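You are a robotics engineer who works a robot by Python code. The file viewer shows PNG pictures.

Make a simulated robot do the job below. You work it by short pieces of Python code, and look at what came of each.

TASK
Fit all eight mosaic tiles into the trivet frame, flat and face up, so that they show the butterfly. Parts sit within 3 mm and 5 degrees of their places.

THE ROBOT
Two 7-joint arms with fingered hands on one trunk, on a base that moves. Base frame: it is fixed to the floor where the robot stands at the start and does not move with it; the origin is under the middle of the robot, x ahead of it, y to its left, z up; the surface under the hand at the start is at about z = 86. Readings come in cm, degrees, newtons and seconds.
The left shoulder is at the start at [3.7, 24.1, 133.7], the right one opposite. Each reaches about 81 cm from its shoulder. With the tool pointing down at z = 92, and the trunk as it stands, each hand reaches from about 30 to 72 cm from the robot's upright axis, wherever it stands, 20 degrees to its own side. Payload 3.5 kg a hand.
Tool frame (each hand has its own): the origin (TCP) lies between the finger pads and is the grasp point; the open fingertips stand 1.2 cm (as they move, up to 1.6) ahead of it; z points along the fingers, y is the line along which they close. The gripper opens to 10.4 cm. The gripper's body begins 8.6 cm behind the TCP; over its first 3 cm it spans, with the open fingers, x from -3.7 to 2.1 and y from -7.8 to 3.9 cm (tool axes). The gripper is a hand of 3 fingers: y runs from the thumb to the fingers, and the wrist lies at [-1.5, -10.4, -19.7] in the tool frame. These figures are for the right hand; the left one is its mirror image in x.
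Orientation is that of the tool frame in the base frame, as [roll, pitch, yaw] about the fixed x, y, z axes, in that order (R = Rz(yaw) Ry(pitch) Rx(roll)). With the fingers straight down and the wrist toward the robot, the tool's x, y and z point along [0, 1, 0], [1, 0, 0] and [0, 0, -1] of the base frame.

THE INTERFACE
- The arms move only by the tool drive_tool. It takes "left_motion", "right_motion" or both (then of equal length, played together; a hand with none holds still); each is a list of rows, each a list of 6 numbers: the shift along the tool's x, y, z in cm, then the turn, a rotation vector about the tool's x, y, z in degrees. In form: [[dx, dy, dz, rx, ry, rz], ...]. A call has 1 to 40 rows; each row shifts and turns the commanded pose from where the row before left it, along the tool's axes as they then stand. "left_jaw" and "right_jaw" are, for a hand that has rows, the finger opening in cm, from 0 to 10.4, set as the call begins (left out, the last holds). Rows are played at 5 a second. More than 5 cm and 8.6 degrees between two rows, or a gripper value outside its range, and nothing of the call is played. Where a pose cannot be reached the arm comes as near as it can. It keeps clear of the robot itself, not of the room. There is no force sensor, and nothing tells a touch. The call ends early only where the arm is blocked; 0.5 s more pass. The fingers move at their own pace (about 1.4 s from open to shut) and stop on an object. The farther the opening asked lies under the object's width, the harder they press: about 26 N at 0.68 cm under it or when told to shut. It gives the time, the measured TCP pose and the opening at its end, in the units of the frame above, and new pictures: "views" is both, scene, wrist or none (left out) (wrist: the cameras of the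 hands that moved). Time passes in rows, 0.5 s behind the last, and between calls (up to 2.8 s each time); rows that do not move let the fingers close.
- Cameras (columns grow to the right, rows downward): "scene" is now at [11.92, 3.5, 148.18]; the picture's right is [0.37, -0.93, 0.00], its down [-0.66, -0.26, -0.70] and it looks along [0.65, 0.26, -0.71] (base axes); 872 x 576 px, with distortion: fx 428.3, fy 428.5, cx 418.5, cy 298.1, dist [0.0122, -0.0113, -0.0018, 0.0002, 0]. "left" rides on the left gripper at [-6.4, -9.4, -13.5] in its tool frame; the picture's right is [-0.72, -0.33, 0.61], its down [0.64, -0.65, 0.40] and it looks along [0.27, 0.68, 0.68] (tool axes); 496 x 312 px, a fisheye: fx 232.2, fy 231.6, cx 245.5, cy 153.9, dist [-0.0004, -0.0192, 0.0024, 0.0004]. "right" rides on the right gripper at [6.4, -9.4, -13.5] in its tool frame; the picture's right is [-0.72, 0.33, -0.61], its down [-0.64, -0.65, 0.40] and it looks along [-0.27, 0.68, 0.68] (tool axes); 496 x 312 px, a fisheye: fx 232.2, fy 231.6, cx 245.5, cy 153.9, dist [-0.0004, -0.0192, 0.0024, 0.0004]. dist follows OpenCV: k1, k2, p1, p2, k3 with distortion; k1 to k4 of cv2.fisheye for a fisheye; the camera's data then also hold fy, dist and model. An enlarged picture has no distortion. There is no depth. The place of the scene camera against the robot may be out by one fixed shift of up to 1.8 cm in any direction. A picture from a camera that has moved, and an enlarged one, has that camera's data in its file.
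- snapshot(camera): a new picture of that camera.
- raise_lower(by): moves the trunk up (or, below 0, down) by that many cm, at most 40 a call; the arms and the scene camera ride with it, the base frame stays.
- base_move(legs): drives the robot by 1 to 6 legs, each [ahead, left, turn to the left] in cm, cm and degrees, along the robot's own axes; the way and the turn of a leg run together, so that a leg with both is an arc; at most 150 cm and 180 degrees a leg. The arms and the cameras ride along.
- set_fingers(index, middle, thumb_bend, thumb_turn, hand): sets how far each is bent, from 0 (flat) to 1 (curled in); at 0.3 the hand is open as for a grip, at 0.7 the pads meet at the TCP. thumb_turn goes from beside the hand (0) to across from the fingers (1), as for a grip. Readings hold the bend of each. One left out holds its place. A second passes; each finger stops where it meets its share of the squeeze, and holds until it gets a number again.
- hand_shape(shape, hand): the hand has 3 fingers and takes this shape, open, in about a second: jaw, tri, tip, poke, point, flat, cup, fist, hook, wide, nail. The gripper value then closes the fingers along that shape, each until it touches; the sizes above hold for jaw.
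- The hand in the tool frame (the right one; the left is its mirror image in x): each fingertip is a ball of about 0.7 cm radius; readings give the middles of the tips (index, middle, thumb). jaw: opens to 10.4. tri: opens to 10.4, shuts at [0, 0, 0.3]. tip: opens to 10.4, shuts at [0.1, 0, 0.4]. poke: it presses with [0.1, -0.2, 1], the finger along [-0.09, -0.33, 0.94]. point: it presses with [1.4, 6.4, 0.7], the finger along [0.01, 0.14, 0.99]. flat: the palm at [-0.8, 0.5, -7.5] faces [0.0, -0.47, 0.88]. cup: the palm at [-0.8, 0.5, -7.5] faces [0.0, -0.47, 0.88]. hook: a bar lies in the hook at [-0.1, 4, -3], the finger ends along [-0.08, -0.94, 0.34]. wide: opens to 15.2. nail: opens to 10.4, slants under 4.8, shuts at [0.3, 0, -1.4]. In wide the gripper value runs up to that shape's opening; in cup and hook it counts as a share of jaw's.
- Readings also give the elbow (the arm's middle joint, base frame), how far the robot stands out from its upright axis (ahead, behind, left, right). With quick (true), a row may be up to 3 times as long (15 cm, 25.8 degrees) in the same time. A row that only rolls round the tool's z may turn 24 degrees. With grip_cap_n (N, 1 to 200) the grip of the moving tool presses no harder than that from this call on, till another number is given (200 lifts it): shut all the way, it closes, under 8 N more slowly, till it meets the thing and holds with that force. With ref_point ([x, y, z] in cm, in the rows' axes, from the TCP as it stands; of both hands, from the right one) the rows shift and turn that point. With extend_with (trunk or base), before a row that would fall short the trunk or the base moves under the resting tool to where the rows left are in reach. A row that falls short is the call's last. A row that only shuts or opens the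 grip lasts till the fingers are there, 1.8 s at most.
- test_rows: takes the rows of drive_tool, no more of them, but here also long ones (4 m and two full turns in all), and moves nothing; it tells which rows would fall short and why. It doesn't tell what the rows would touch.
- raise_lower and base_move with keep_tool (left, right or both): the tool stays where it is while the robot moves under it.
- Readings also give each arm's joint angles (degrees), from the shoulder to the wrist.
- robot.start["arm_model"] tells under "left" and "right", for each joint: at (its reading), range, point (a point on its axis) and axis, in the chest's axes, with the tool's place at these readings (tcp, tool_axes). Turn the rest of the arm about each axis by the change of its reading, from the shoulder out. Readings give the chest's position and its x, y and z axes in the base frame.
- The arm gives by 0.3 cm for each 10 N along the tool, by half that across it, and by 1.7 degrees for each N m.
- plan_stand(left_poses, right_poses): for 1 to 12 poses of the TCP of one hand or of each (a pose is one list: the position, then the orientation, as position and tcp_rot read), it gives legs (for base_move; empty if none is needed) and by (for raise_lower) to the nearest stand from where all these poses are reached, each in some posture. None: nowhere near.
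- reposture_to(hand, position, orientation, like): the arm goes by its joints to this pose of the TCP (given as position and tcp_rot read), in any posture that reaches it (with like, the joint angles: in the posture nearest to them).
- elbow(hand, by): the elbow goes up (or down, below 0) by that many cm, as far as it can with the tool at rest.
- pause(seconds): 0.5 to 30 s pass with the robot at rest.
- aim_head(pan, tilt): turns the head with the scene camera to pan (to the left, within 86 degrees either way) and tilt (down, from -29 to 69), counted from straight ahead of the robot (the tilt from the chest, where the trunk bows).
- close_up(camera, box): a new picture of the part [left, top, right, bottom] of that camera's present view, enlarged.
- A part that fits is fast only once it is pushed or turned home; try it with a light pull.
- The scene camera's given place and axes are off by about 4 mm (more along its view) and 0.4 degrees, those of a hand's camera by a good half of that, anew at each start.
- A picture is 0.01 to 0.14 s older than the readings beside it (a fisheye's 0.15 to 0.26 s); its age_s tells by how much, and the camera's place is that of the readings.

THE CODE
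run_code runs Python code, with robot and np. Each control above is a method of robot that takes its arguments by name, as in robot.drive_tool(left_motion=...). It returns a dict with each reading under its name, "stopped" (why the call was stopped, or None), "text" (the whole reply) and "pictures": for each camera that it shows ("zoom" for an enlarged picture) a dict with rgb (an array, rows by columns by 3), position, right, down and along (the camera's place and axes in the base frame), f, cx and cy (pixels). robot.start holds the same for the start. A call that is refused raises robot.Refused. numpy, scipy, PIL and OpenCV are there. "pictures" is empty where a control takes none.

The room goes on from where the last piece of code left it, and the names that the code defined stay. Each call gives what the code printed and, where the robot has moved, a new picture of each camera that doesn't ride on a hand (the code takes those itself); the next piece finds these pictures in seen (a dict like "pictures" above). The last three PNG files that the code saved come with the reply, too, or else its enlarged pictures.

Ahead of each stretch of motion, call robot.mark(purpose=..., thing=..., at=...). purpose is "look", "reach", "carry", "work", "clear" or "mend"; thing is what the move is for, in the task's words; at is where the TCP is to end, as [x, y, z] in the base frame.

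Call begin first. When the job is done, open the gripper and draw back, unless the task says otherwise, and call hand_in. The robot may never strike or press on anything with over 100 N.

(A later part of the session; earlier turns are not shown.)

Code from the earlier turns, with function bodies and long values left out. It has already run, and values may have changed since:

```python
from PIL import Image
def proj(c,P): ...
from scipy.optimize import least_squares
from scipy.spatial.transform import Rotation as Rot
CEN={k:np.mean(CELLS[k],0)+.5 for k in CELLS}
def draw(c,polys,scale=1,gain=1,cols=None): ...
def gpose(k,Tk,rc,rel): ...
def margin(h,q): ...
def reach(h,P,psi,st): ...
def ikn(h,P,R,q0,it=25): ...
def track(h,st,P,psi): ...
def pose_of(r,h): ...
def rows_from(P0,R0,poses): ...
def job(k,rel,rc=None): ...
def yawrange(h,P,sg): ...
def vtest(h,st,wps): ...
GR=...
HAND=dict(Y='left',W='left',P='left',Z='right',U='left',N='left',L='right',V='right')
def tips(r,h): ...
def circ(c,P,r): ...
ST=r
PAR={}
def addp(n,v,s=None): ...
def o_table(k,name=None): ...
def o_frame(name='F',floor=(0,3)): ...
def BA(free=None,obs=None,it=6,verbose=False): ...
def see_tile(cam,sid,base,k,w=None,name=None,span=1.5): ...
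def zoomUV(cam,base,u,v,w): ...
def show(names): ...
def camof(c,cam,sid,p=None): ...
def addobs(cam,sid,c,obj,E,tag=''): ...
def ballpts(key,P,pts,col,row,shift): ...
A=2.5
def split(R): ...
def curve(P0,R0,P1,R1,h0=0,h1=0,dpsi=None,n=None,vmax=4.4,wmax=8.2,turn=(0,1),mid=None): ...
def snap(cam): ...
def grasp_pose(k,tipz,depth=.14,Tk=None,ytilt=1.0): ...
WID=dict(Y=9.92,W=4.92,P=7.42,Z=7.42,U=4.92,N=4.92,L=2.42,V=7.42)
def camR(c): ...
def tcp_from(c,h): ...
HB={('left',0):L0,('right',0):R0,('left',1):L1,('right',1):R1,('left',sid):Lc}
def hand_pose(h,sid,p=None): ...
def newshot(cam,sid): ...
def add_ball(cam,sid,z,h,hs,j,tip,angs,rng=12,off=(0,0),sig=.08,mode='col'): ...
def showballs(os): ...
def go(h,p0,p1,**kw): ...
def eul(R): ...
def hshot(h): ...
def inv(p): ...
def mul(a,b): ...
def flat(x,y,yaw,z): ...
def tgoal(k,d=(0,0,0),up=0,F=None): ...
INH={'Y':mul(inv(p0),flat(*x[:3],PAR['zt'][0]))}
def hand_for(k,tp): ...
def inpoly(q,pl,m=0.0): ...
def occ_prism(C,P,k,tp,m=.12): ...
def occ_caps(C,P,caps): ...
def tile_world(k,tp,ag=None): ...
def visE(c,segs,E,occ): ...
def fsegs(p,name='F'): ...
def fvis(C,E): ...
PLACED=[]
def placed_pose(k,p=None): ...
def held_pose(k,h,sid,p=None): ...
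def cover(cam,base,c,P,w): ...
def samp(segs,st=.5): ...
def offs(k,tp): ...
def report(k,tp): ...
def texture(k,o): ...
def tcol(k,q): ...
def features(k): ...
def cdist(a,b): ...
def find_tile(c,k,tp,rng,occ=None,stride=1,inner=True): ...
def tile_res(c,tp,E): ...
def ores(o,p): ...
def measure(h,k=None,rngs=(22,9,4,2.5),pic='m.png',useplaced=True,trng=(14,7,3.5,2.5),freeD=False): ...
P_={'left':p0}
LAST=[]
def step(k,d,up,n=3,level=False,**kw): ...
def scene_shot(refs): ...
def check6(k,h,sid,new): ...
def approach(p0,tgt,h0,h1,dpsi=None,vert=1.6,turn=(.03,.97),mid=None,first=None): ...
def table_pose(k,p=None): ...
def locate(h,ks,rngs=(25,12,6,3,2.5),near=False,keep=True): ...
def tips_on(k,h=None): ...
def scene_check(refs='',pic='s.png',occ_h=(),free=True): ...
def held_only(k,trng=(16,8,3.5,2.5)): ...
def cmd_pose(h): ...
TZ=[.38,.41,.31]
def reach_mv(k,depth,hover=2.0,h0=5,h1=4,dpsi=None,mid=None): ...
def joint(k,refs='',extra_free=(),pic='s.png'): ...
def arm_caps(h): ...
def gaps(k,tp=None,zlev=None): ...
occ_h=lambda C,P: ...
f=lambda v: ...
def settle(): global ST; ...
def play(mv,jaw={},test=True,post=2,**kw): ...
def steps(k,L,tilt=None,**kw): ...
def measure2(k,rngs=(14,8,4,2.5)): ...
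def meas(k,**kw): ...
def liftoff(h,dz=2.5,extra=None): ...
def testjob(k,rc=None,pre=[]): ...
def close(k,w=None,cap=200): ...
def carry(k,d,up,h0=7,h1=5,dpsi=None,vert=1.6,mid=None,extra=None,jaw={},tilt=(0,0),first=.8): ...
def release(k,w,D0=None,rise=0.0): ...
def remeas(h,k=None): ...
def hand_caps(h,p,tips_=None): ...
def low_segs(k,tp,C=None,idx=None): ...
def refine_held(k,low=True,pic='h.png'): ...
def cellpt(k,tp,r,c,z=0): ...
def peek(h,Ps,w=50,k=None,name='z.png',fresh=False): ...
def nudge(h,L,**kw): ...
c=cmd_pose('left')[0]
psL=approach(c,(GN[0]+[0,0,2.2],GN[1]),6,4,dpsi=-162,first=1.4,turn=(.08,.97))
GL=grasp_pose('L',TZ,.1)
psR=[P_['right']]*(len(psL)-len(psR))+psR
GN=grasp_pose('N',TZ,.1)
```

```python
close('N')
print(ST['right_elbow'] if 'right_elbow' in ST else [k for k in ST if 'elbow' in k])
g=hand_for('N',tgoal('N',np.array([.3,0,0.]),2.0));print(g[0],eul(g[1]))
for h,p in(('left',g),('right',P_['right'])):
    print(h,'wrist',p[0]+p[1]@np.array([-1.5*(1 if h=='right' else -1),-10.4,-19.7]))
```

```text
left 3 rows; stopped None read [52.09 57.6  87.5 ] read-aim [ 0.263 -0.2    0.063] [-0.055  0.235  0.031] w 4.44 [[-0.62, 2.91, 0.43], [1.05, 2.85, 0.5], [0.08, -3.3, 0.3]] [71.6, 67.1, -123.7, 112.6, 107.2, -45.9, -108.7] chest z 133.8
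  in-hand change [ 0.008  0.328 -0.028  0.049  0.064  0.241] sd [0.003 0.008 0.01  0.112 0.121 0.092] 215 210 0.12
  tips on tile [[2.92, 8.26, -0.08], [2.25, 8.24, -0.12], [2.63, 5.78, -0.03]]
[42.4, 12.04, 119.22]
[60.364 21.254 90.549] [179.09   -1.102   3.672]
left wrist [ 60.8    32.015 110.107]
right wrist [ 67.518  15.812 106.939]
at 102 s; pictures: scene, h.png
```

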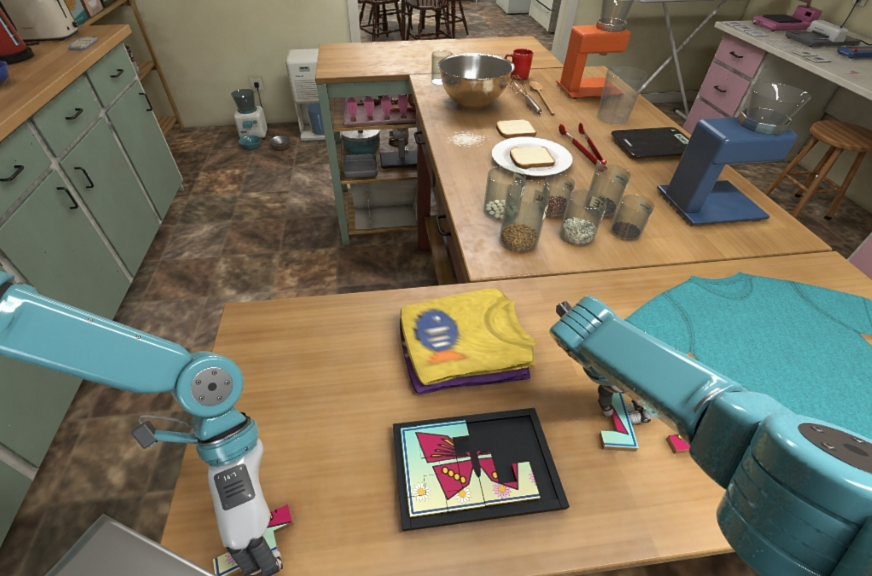

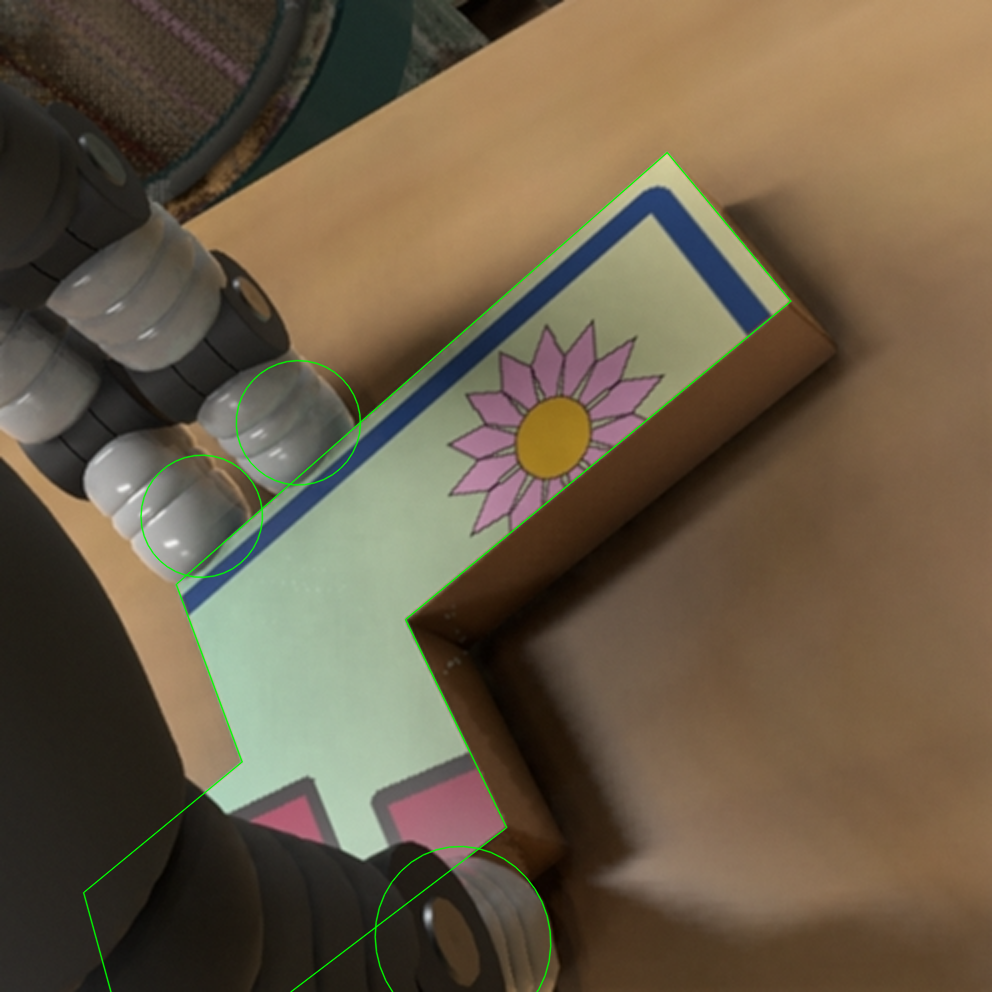

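```python
gL=hand_for('L',tgoal('L',np.array([0,0,0.]),2.0));print(gL[0],eul(gL[1]))
cR=cmd_pose('right')[0];WL=(np.array([66.,3.,92.5]),gL[1])
psR=[(cR[0]+[0,0,.8],cR[1])];psR+=curve(*psR[0],*WL,h0=4,h1=0,dpsi=101,turn=(.1,1))
cL=cmd_pose('left')[0];g=tgoal('N',np.array([.3,0,0.]),2.0);tgt=hand_for('N',g)
psL=approach(cL,tgt,7,4,dpsi=72,first=.8,turn=(.06,.97));print(len(psL),len(psR))
def keyp(h,p):
    s=1 if h=='right' else -1
    K=np.array([[-1.5,-10.4,-19.7],[6.4,-9.4,-13.5],[0,3.9,-11],[0,-7.8,-11],[0,4,-4],[0,-5,-4],[-1,-4,-15]])*[s,1,1];return p[0]+K@p[1].T
for i in range(max(len(psL),len(psR))):
    a=keyp('left',psL[min(i,len(psL)-1)]);b=keyp('right',psR[min(i,len(psR)-1)]);d=np.linalg.norm(a[:,None]-b[None],axis=2);print(i,psL[min(i,len(psL)-1)][0].round(1),psR[min(i,len(psR)-1)][0].round(1),round(eul(psR[min(i,len(psR)-1)][1])[2]),d.min().round(1),np.unravel_index(d.argmin(),d.shape))
n=max(len(psL),len(psR))
print(robot.test_rows(left_motion=rows_from(*cL,psL+[psL[-1]]*(n-len(psL))),right_motion=rows_from(*cR,psR+[psR[-1]]*(n-len(psR))))['text'])
```

```text
[65.174 25.481 90.448] [178.932   1.407  94.202]
14 16
0 [52.  57.7 88.3] [67.1  4.8 88. ] -7 44.6 (np.int64(6), np.int64(0))
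1 [52.3 56.7 90.1] [67.1  4.8 89.4] -6 43.7 (np.int64(6), np.int64(0))
2 [53.1 53.  92.1] [67.   4.6 90.2] 2 39.7 (np.int64(2), np.int64(0))
3 [54.  48.9 93.1] [66.9  4.5 90.7] 10 34.9 (np.int64(2), np.int64(0))
4 [55.  44.7 93.8] [66.8  4.3 91.1] 17 30.3 (np.int64(2), np.int64(0))
5 [56.  40.5 94.2] [66.7  4.1 91.4] 25 26.0 (np.int64(2), np.int64(0))
6 [56.9 36.3 94.5] [66.6  4.  91.6] 33 21.2 (np.int64(2), np.int64(1))
7 [57.9 32.1 94.5] [66.5  3.8 91.8] 40 15.9 (np.int64(2), np.int64(1))
8 [58.8 27.9 94.3] [66.4  3.7 92. ] 48 10.9 (np.int64(2), np.int64(1))
9 [59.7 24.1 93.8] [66.3  3.6 92.2] 56 6.5 (np.int64(2), np.int64(1))
10 [60.2 21.9 93. ] [66.3  3.4 92.3] 63 4.6 (np.int64(2), np.int64(1))
11 [60.4 21.3 92.1] [66.2  3.3 92.4] 71 5.4 (np.int64(2), np.int64(1))
12 [60.4 21.3 91.1] [66.1  3.2 92.4] 79 7.2 (np.int64(2), np.int64(1))
13 [60.4 21.3 90.5] [66.   3.1 92.5] 86 8.9 (np.int64(2), np.int64(1))
14 [60.4 21.3 90.5] [66.   3.  92.5] 92 9.9 (np.int64(2), np.int64(1))
15 [60.4 21.3 90.5] [66.   3.  92.5] 94 10.5 (np.int64(2), np.int64(1))
every row is in reach
left fingertips at the last pose, as now bent (base frame): [[60.0, 18.3, 90.2], [61.7, 18.4, 90.1], [60.2, 24.5, 90.2]]
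right fingertips at the last pose, as now bent (base frame): [[67.7, 3.7, 92.1], [67.8, 2.0, 92.2], [64.2, 2.9, 92.2]]
at 102 s; pictures: scene
```

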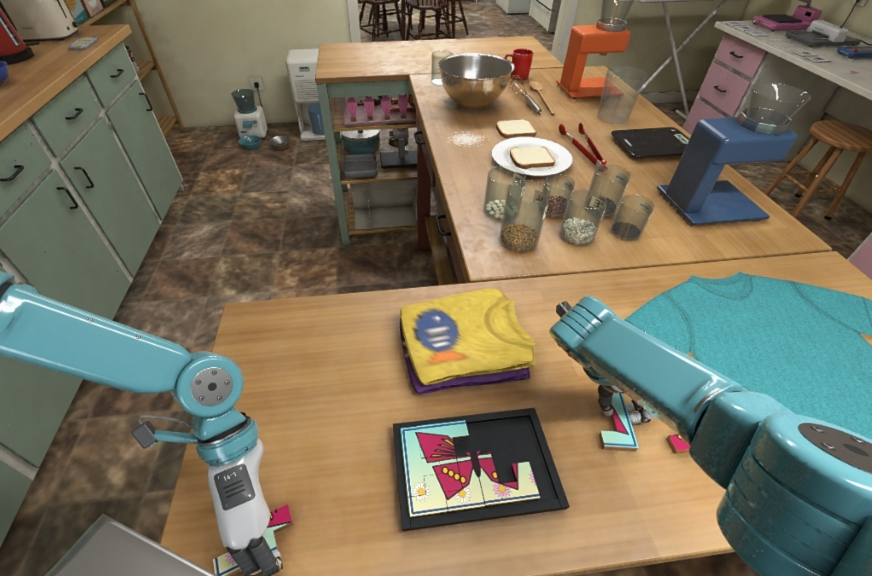

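```python
WL=(np.array([66.,2.,92.5]),gL[1])
psR=[(cR[0]+[0,0,.8],cR[1])];psR+=curve(*psR[0],*WL,h0=4,h1=0,dpsi=101,turn=(.08,1))
a0=(cL[0]+[0,0,.8],cL[1]);psL=[a0]+curve(*a0,tgt[0]+[0,0,1.6],tgt[1],h0=7,h1=4,dpsi=72,turn=(.06,.97),n=17)+[(tgt[0]+[0,0,.56],tgt[1]),tgt]
dm=[np.linalg.norm(keyp('left',psL[min(i,len(psL)-1)])[:,None]-keyp('right',psR[min(i,len(psR)-1)])[None],axis=2).min() for i in range(max(len(psL),len(psR)))];print(np.round(dm,1))
assert min(dm)>9.5
robot.mark(purpose='carry',thing='mosaic tiles N and L',at=hand_for('N',tgoal('N',up=.3))[0].round(1).tolist())
r=play({'left':(cL,psL),'right':(cR,psR)})
meas('N');refine_held('N',low=False)
```

```text
[44.6 44.2 42.4 39.6 36.9 34.5 31.2 27.8 24.7 21.9 19.3 17.2 15.5 14.2 13.  11.7 10.9 10.8 11.1 11.3]
left 22 rows; stopped None read [60.61 21.17 90.57] read-aim [ 0.246 -0.084  0.021] [ 0.222 -0.184  0.032] w 4.25 [[-0.62, 2.91, 0.43], [1.02, 2.85, 0.4], [0.05, -3.08, 0.43]] [66.3, 22.4, -101.2, 92.8, 45.1, -36.3, 26.7] chest z 133.67
right 22 rows; stopped None read [66.06  2.19 92.53] read-aim [0.06 0.19 0.03] [ 0.009 -0.031 -0.102] w 1.83 [[0.67, 1.64, 0.41], [-1.11, 1.53, 0.41], [-0.02, -1.83, 0.3]] [79.0, 36.0, -111.3, 82.4, 49.5, -27.8, 45.7] chest z 133.67
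left 60 true [60.339 21.244 90.444] [179.259  -1.294   3.602] -aim [-0.025 -0.01  -0.105] [ 0.181 -0.181 -0.067] res {'DZ': (361, 0.19), 'DY': (92, 0.16), 'DU': (400, 0.19), 'DW': (249, 0.22), 'F': (266, 0.33), 'DP': (121, 0.21)}
  in-hand change [-0.033 -0.035  0.005 -0.035 -1.607 -2.396] sd [0.233 0.262 0.365 3.82  3.411 2.313] 14 9 0.54
  tile off its place (far,left,up) [ 0.242 -0.042  1.898] turn [ 0.135 -1.796 -2.466] bottom over floor 1.73 2.05
   {'Y': array([-0.006,  0.076,  0.062]), 'W': array([0.027, 0.071, 0.578]), 'P': array([0.063, 0.122, 0.251]), 'Z': array([0.07 , 0.062, 0.386]), 'U': array([0.173, 0.008, 0.253])}
  gaps {'rim': -0.053, 'U': -0.106}
  refined sd [0.232 0.261 0.365 3.664 3.287 2.26 ] [(9, 1.55), (7, 0.86), (4, 1.54)]
  tile off its place (far,left,up) [ 0.264 -0.018  1.894] turn [ 0.849 -0.919 -2.216] bottom over floor 1.78 2.01
  gaps {'rim': -0.004, 'U': -0.112}
at 107 s; pictures: scene, m.png, h.png
```

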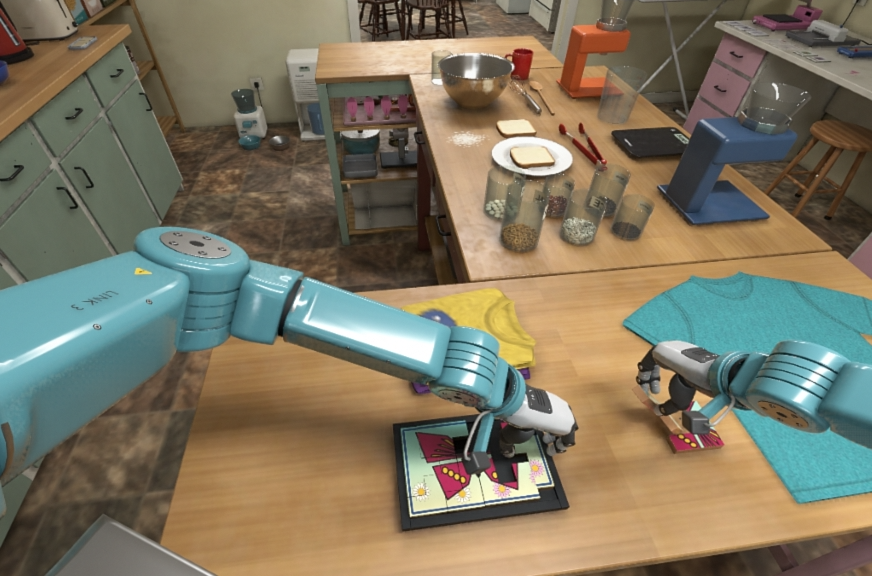

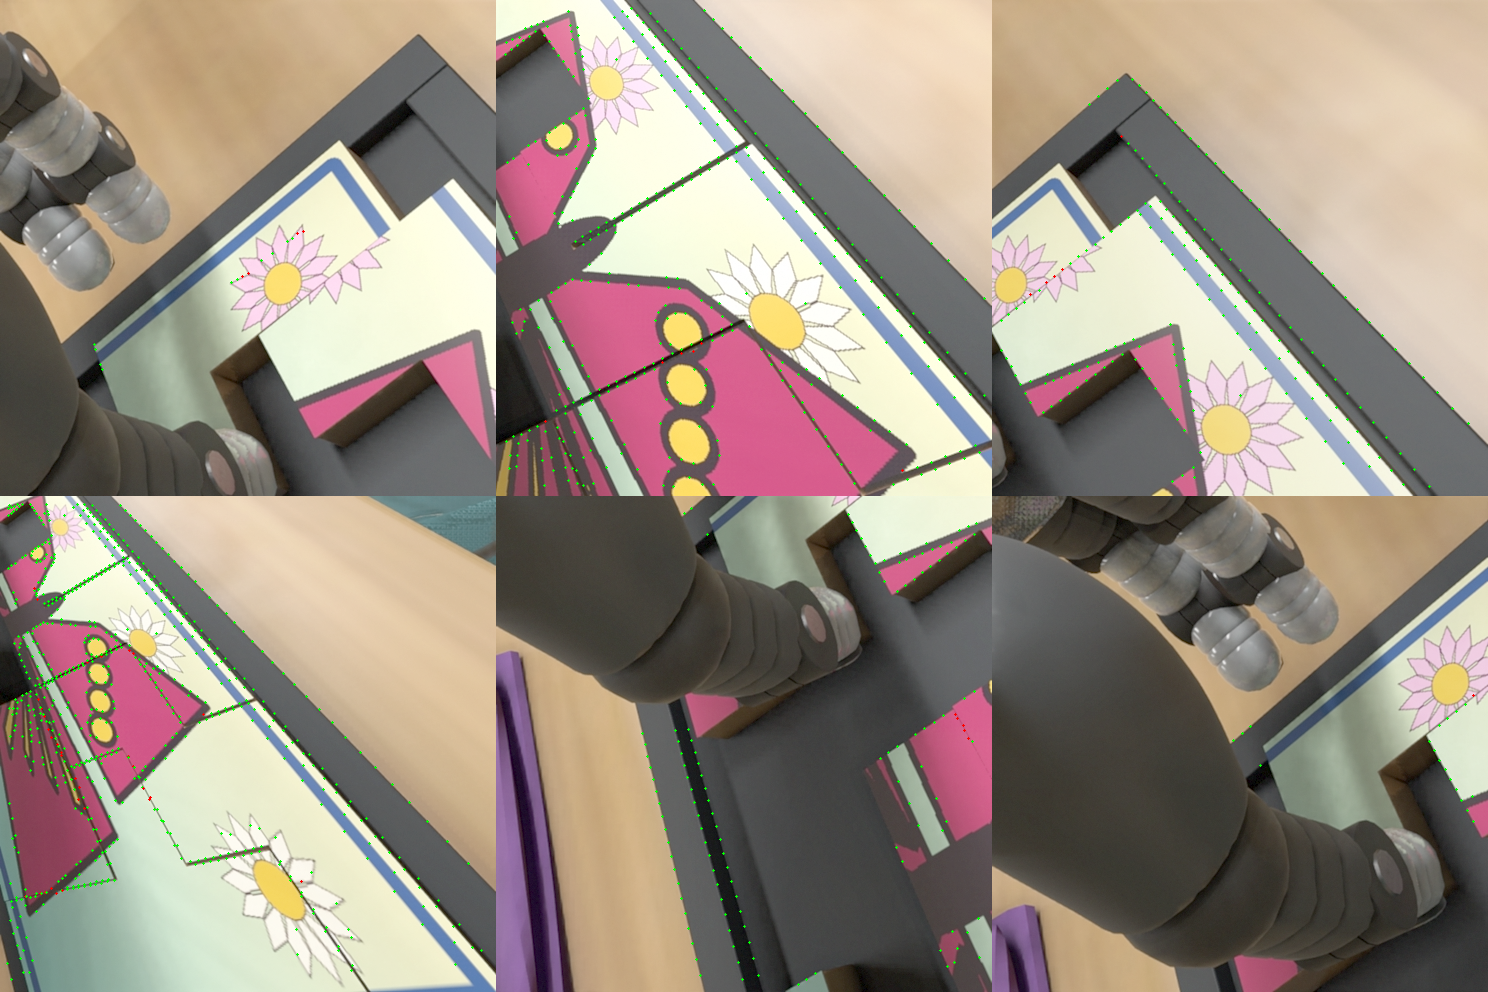

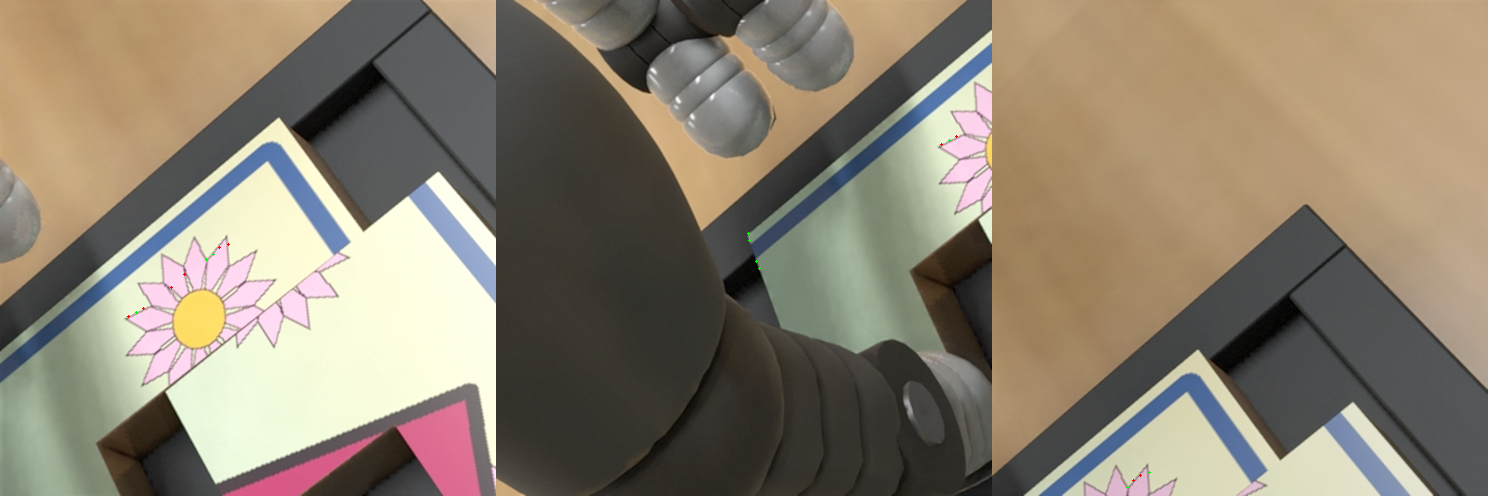

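```python
r=robot.snapshot(camera='right');Image.fromarray(r['pictures']['right']['rgb']).resize((1240,780),Image.LANCZOS).save('r.png')
z1=robot.close_up(camera='scene',box=[600,330,780,470])['pictures']['zoom'];Image.fromarray(z1['rgb']).save('z1.png')
z2=robot.close_up(camera='scene',box=[420,390,600,530])['pictures']['zoom'];Image.fromarray(z2['rgb']).save('z2.png')
print(r['text'] if 'text' in r else '')
```

```text
taken
at 107 s; pictures: r.png, z1.png, z2.png
```

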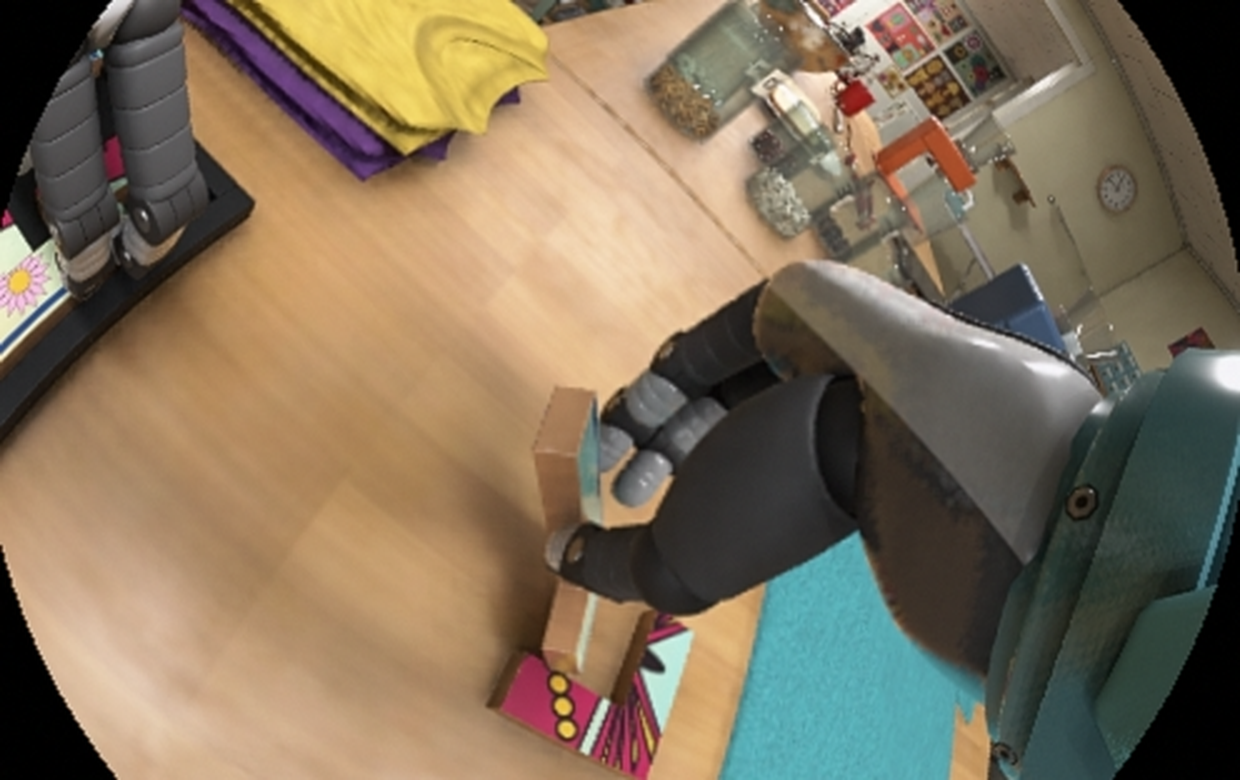

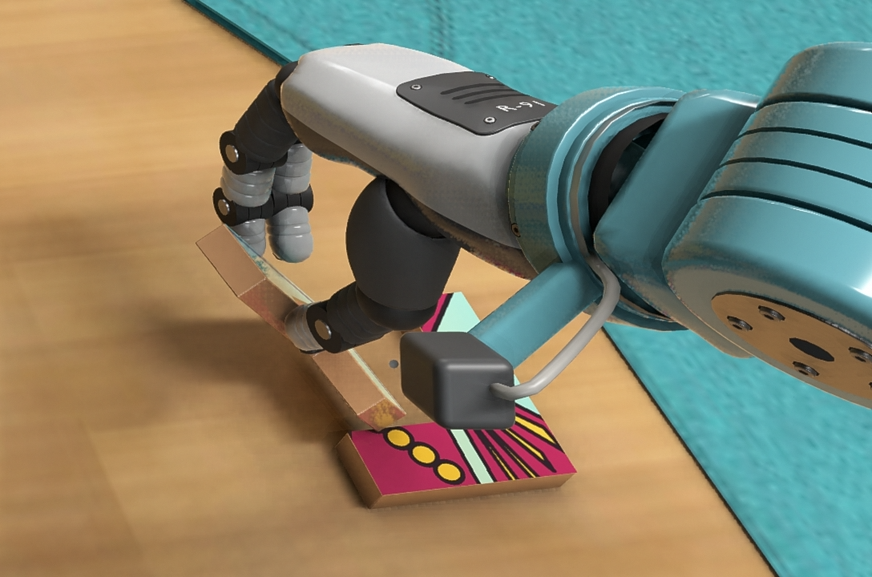

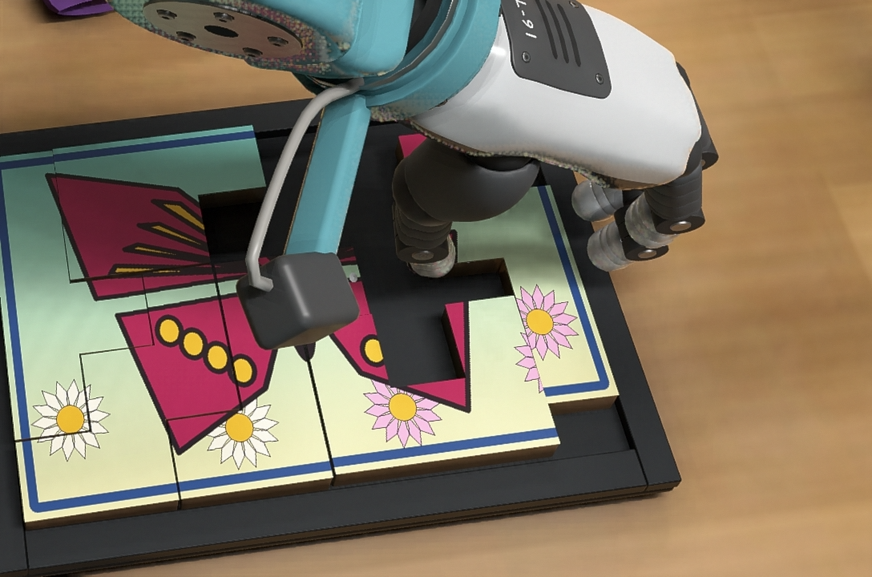

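```python
sidR,baseR=hshot('right');cRr=camof(baseR,'right',sidR);pR=hand_pose('right',sidR);print(pR[0],eul(pR[1]))
tp0=mul(pR,INH['L'])
rcs=[(0,4,0),(1,4,0),(1,4,-1.2),(0,4,-1.2),(2,7,0),(2,8,0),(2,8,-1.2),(2,7,-1.2)]
uvR=np.array([(597,390),(578,458),(535,450),(555,387),(595,597),(580,672),(543,655),(562,588)])/2.5-.3
def tpv(v):return (tp0[0]+v[:3],Rot.from_rotvec(v[3:]).as_matrix()@tp0[1])
def res(v):return (proj(cRr,np.array([cellpt('L',tpv(v),*x) for x in rcs]))-uvR).ravel()
s=least_squares(res,[0,0,-1,.8,0,0]);print(s.x[:3],np.degrees(s.x[3:]),res(s.x).round(1))
tpL=tpv(s.x)
for x in [(0,4,0),(1,4,-1.2),(0,8,-1.2),(2,8,-1.2),(2,7,-1.2)]:print(x,cellpt('L',tpL,*x))
t=pR[0]+np.array(ST['right_fingertips'])@pR[1].T;q=(t-tpL[0])@tpL[1];print('tips',np.c_[CEN['L'][0]-q[:,0]/A,CEN['L'][1]-q[:,1]/A,q[:,2]].round(2).tolist())
print('V',tile_world('V',table_pose('V')))
im=draw(z1,[np.array([cellpt('L',tpL,r,c,z) for r,c in[(0,4),(0,8),(2,8),(2,7),(1,7),(1,4)]]) for z in(0,-1.2)]+[tile_world('V',table_pose('V'))]);Image.fromarray(im).save('z1.png')
```

```text
[65.934  2.013 92.559] [178.957   1.528  94.098]
[ 2.769 -0.713 -4.916] [44.897 14.329  2.54 ] [ -2.4   2.2   0.2  -5.    3.1  -3.1   1.3   2.4  -5.7   9.    1.9 -10.9   5.9  -5.6  -4.3  11. ]
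(0, 4, 0) [69.991  3.722 91.257]
(1, 4, -1.2) [67.277  4.103 90.837]
(0, 8, -1.2) [69.825 -2.449 83.3  ]
(2, 8, -1.2) [64.971 -3.346 84.096]
(2, 7, -1.2) [64.941 -1.596 85.881]
tips [[1.08, 3.99, 0.67], [1.2, 4.48, 1.94], [2.48, 4.22, 0.55]]
V [[68.059 -7.824 87.148]
 [67.921 -5.402 87.148]
 [62.93  -5.686 87.148]
 [62.646 -0.694 87.148]
 [60.223 -0.832 87.148]
 [60.645 -8.247 87.148]]
at 107 s; pictures: z1.png
```

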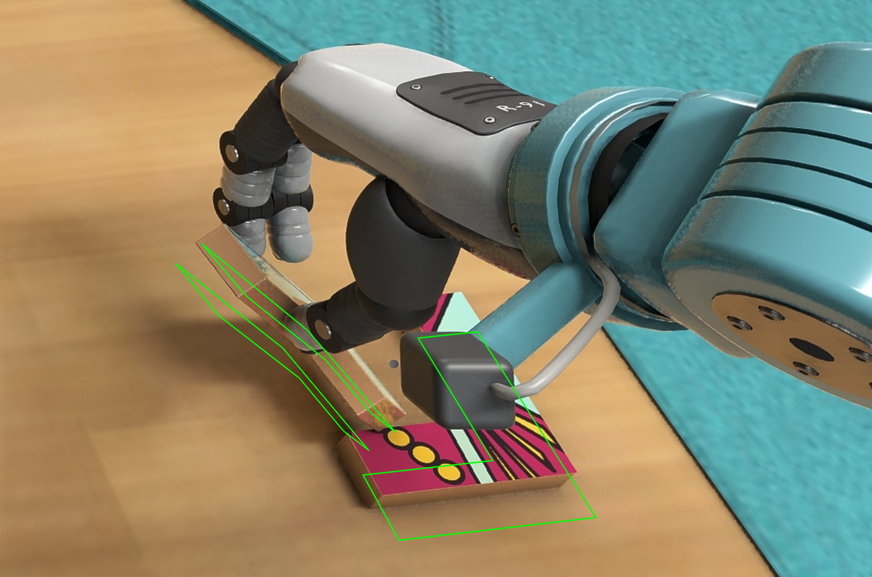

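```python
ss,S,_=scene_shot('');z1=zoomUV('scene',S,690,400,180);z1o=robot.close_up(camera='scene',box=[600,330,780,470])['pictures']['zoom'];cS=camof(z1o,'scene',ss)
rcs=[(0,4,0),(1,4,0),(1,4,-1.2),(0,4,-1.2),(2,7,0),(2,7,-1.2)]
uvR=np.array([(597,390),(578,458),(535,450),(555,387),(580,672),(543,655)])/2.5-.3
rcS=[(0,4,0),(1,4,0),(1,4,-1.2),(0,4,-1.2),(2,7,0),(2,8,0),(2,8,-1.2),(2,7,-1.2)]
uvS=np.array([(222,224),(265,278),(238,297),(196,243),(383,398),(405,414),(383,430),(360,415)])
def res(v):return np.r_[(proj(cRr,np.array([cellpt('L',tpv(v),*x) for x in rcs]))-uvR).ravel(),.3*(proj(cS,np.array([cellpt('L',tpv(v),*x) for x in rcS]))-uvS).ravel()]
s=least_squares(res,[0,0,-1,.8,0,0]);print(s.x[:3],np.degrees(s.x[3:]),res(s.x).round(1))
tpL=tpv(s.x)
for x in [(0,4,0),(1,4,-1.2),(0,8,-1.2),(2,8,-1.2),(2,7,-1.2)]:print(x,cellpt('L',tpL,*x))
t=pR[0]+np.array(ST['right_fingertips'])@pR[1].T;q=(t-tpL[0])@tpL[1];print('tips',np.c_[CEN['L'][0]-q[:,0]/A,CEN['L'][1]-q[:,1]/A,q[:,2]].round(2).tolist())
ol=[np.array([cellpt('L',tpL,r,c,z) for r,c in[(0,4),(0,8),(2,8),(2,7),(1,7),(1,4)]]) for z in(0,-1.2)]+[tile_world('V',table_pose('V'))]
Image.fromarray(draw(cS,ol)).save('z1.png')
uv=proj(cRr,tpL[0][None])[0];z=zoomUV('right',baseR,uv[0],uv[1],150);c=camof(z,'right',sidR);Image.fromarray(draw(c,ol+[circ(c,q,r) for q,r in zip(t,(.72,.72,.8))],2)).save('r.png')
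```

```text
[ 0.214  0.27  -2.076] [46.211 12.064  3.768] [-0.3  0.5  0.1 -0.5 -0.8  0.4  0.2 -0.  -1.1 -6.6 -0.2 -2.2  0.6 -0.4  1.3  0.   0.5  0.4 -0.2 -0.1  2.6  0.4  2.7  1.3  0.7  2.   0.7  0.9]
(0, 4, 0) [67.264  4.61  94.27 ]
(1, 4, -1.2) [64.568  4.998 93.746]
(0, 8, -1.2) [67.448 -1.36  86.161]
(2, 8, -1.2) [62.566 -2.283 86.729]
(2, 7, -1.2) [62.457 -0.578 88.554]
tips [[-0.07, 5.12, -0.08], [0.06, 5.59, 1.22], [1.34, 5.29, -0.09]]
at 107 s; pictures: z1.png, r.png
```

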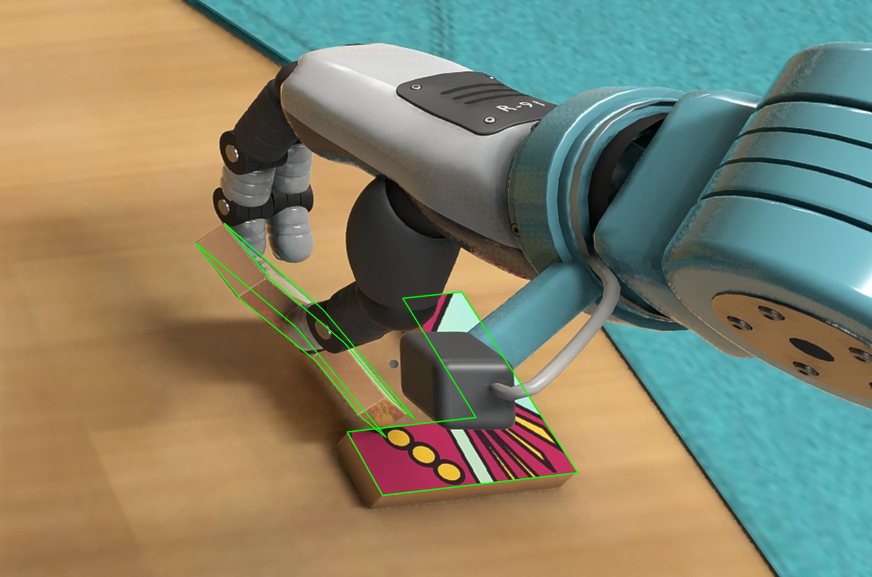

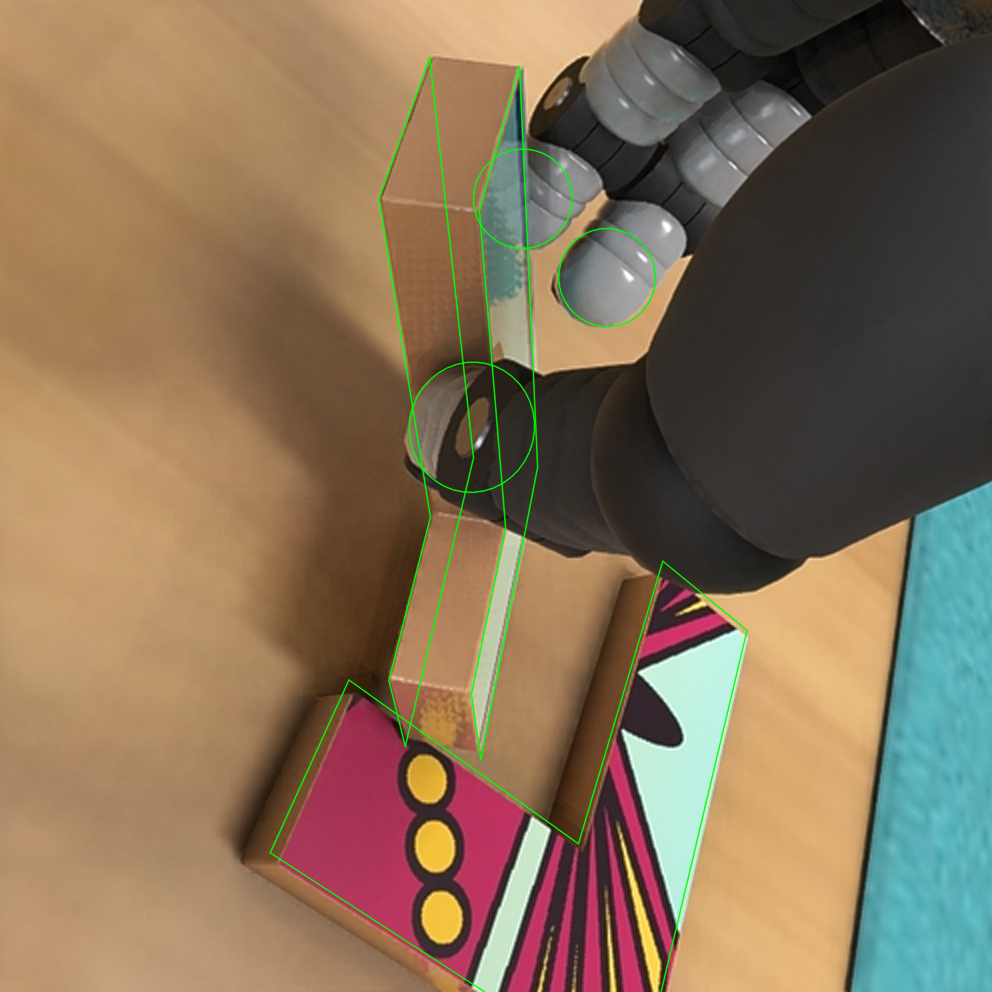

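```python
for k in 'YWPZU':
    h=HAND[k];sx=1 if h=='right' else -1;w=WID[k]
    tp_=np.array([[.58*sx,w/2+.5,TZ[0]],[-1.1*sx,w/2+.5,TZ[1]],[0,-w/2-.6,TZ[2]]]);q=(tp_-INH[k][0])@INH[k][1]
    print(k,h,np.c_[CEN[k][0]-q[:,0]/A,CEN[k][1]-q[:,1]/A,q[:,2]].round(2).tolist(),'com',CEN[k])
addp('DN',[1.1,0,0]);PLACED.append('N')
sid,new=LAST;h='left';base=HB[h,sid];occ=lambda C,P:occ_caps(C,P,hand_caps(h,hand_pose(h,sid)));c0=camof(base,h,sid)
uv=proj(c0,placed_pose('N')[0][None])[0];z=zoomUV(h,base,uv[0],uv[1],130)
for rg in(25,12,6,3):
    c=camof(z,h,sid);tpf=lambda p:placed_pose('N',p);E=find_tile(c,'N',tpf(PAR),rg,occ);o=dict(cam=h,sid=sid,c=z,deps=['M'+h,'S'+h+str(sid),'F','Fd','DN'],tp=tpf,E=E,tag='DN');BA(['DN'],[o],it=5);print(PAR['DN'],len(E[0]),np.median(abs(ores(o,PAR))))
remeas('left','N')
```

```text
Y left [[-0.25, 0.84, -0.05], [-0.24, 0.17, 0.07], [4.16, 0.64, -0.05]] com [2.1 0.7]
W left [[1.74, 2.85, -0.24], [1.74, 2.18, -0.19], [4.15, 2.63, -0.22]] com [3.7 1.7]
P left [[0.85, 4.19, -0.28], [0.18, 4.22, -0.31], [0.5, 0.8, -0.23]] com [0.9 2.3]
Z right [[1.74, 3.42, 0.2], [1.75, 4.09, 0.15], [5.15, 3.61, -0.02]] com [3.5 3.5]
U left [[2.7, 6.76, -0.07], [2.72, 6.09, 0.13], [5.12, 6.59, -0.09]] com [4.1 5.5]
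[ 1.463  0.031 -0.446] 215 0.1541551946361719
[ 1.464  0.031 -0.428] 214 0.14692017360501414
[ 1.464  0.031 -0.424] 212 0.14425280000304513
[ 1.464  0.031 -0.424] 210 0.14300533306745766
left 60 true [60.337 21.236 90.439] [179.285  -1.347   3.598] -aim [-0.027 -0.018 -0.111] [ 0.21  -0.232 -0.07 ] res {'DN': (210, 0.2), 'DZ': (372, 0.19), 'DY': (92, 0.16), 'DU': (539, 0.18), 'DW': (243, 0.21), 'F': (390, 0.31), 'DP': (118, 0.23)}
{'Y': array([-0.004,  0.07 ,  0.076]), 'W': array([0.026, 0.064, 0.575]), 'P': array([0.064, 0.113, 0.187]), 'Z': array([0.069, 0.055, 0.394]), 'U': array([0.171, 0.002, 0.242]), 'N': array([ 1.459,  0.038, -0.457])}
  free fit N 210 0.16
  tile off its place (far,left,up) [ 1.463  0.03  -0.013] turn [-0.018 -0.074 -0.412] bottom over floor -0.02 -0.01
at 107 s; pictures: m.png
```

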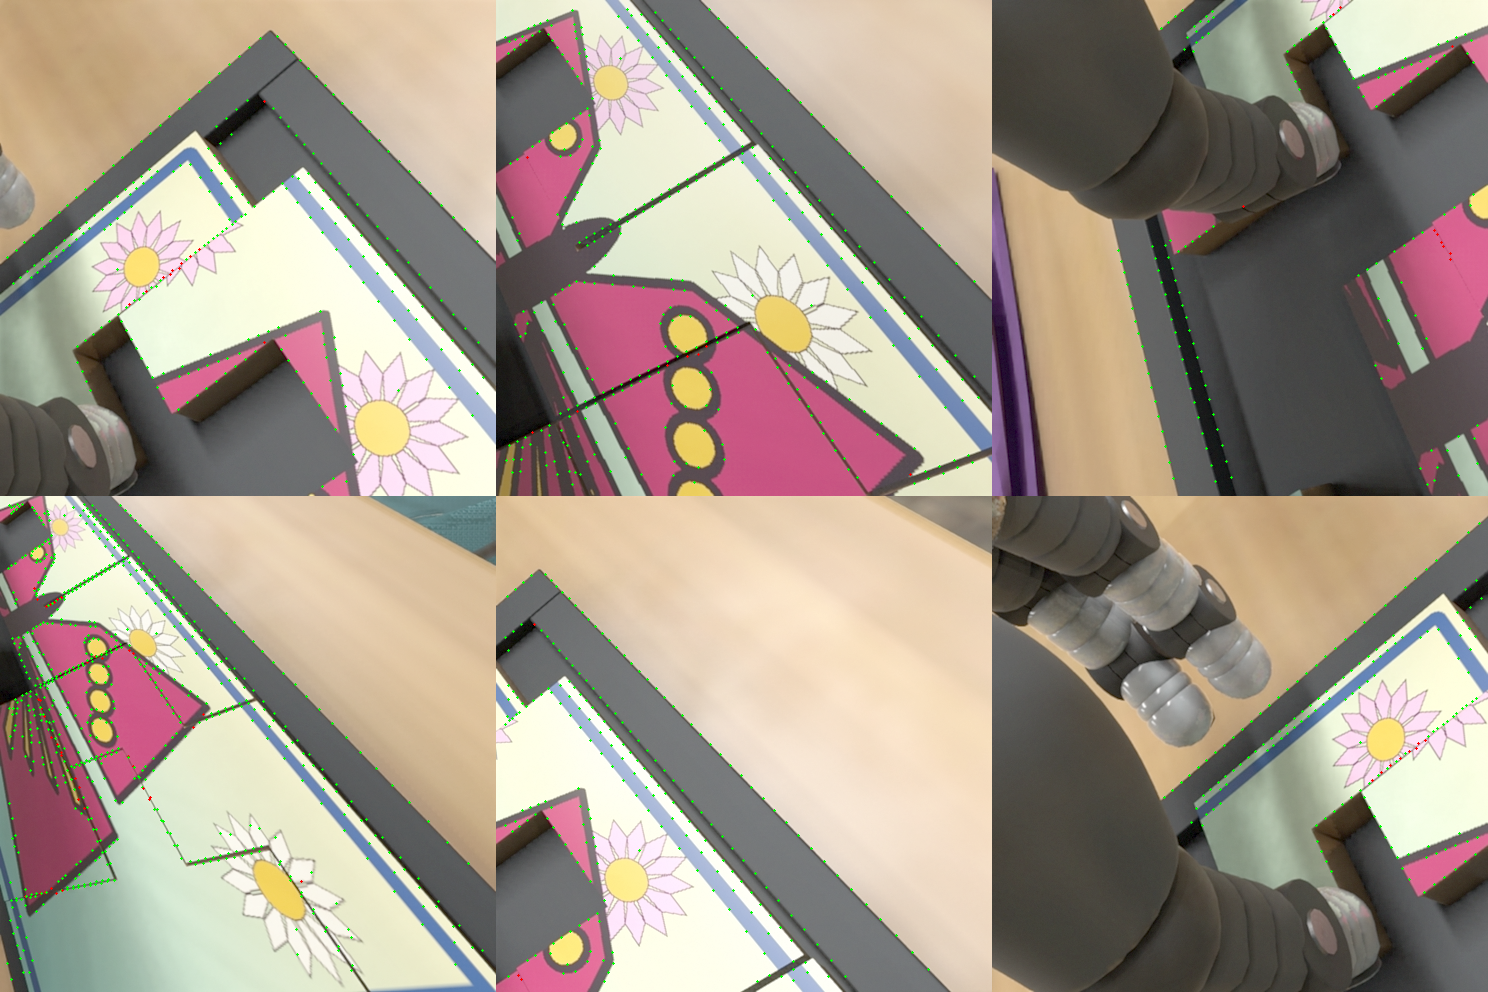

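```python
P_['right']=pR;ps=[]
for i,th in enumerate((55,48,40,32,25,19.5,16)):
    f=(i+1)/7;ps.append((np.array([65.95+.4*f,-1.6+7.1*np.cos(np.radians(th))+.4*f,85.95+7.1*np.sin(np.radians(th))+.37+(.25*(1-f))]),Rot.from_rotvec([0,0,np.radians(16*f)]).as_matrix()@pR[1]))
print([p[0].round(1).tolist() for p in ps])
robot.mark(purpose='mend',thing='mosaic tile L',at=ps[-1][0].round(1).tolist())
r=play({'right':(pR,ps)})
sidR,baseR=hshot('right');cRr=camof(baseR,'right',sidR);pR=hand_pose('right',sidR);uv=proj(cRr,pR[0][None])[0];z=zoomUV('right',baseR,uv[0],uv[1]+20,170);Image.fromarray(z['rgb']).resize((992,992),Image.LANCZOS).save('r.png')
z1=robot.close_up(camera='scene',box=[560,340,740,480])['pictures']['zoom'];Image.fromarray(z1['rgb']).save('z1.png')
```

```text
[[66.0, 2.5, 92.4], [66.1, 3.3, 91.8], [66.1, 4.0, 91.0], [66.2, 4.6, 90.2], [66.2, 5.1, 89.4], [66.3, 5.4, 88.7], [66.4, 5.6, 88.3]]
right 9 rows; stopped None read [66.47  5.78 88.18] read-aim [ 0.12   0.155 -0.097] [ 0.08  -0.138  0.006] w 1.9 [[0.67, 1.64, 0.41], [-1.04, 1.71, 0.35], [-0.02, -1.83, 0.3]] [81.0, 26.3, -125.8, 72.1, 73.6, -10.3, 19.9] chest z 133.67
at 109 s; pictures: scene, r.png, z1.png
```

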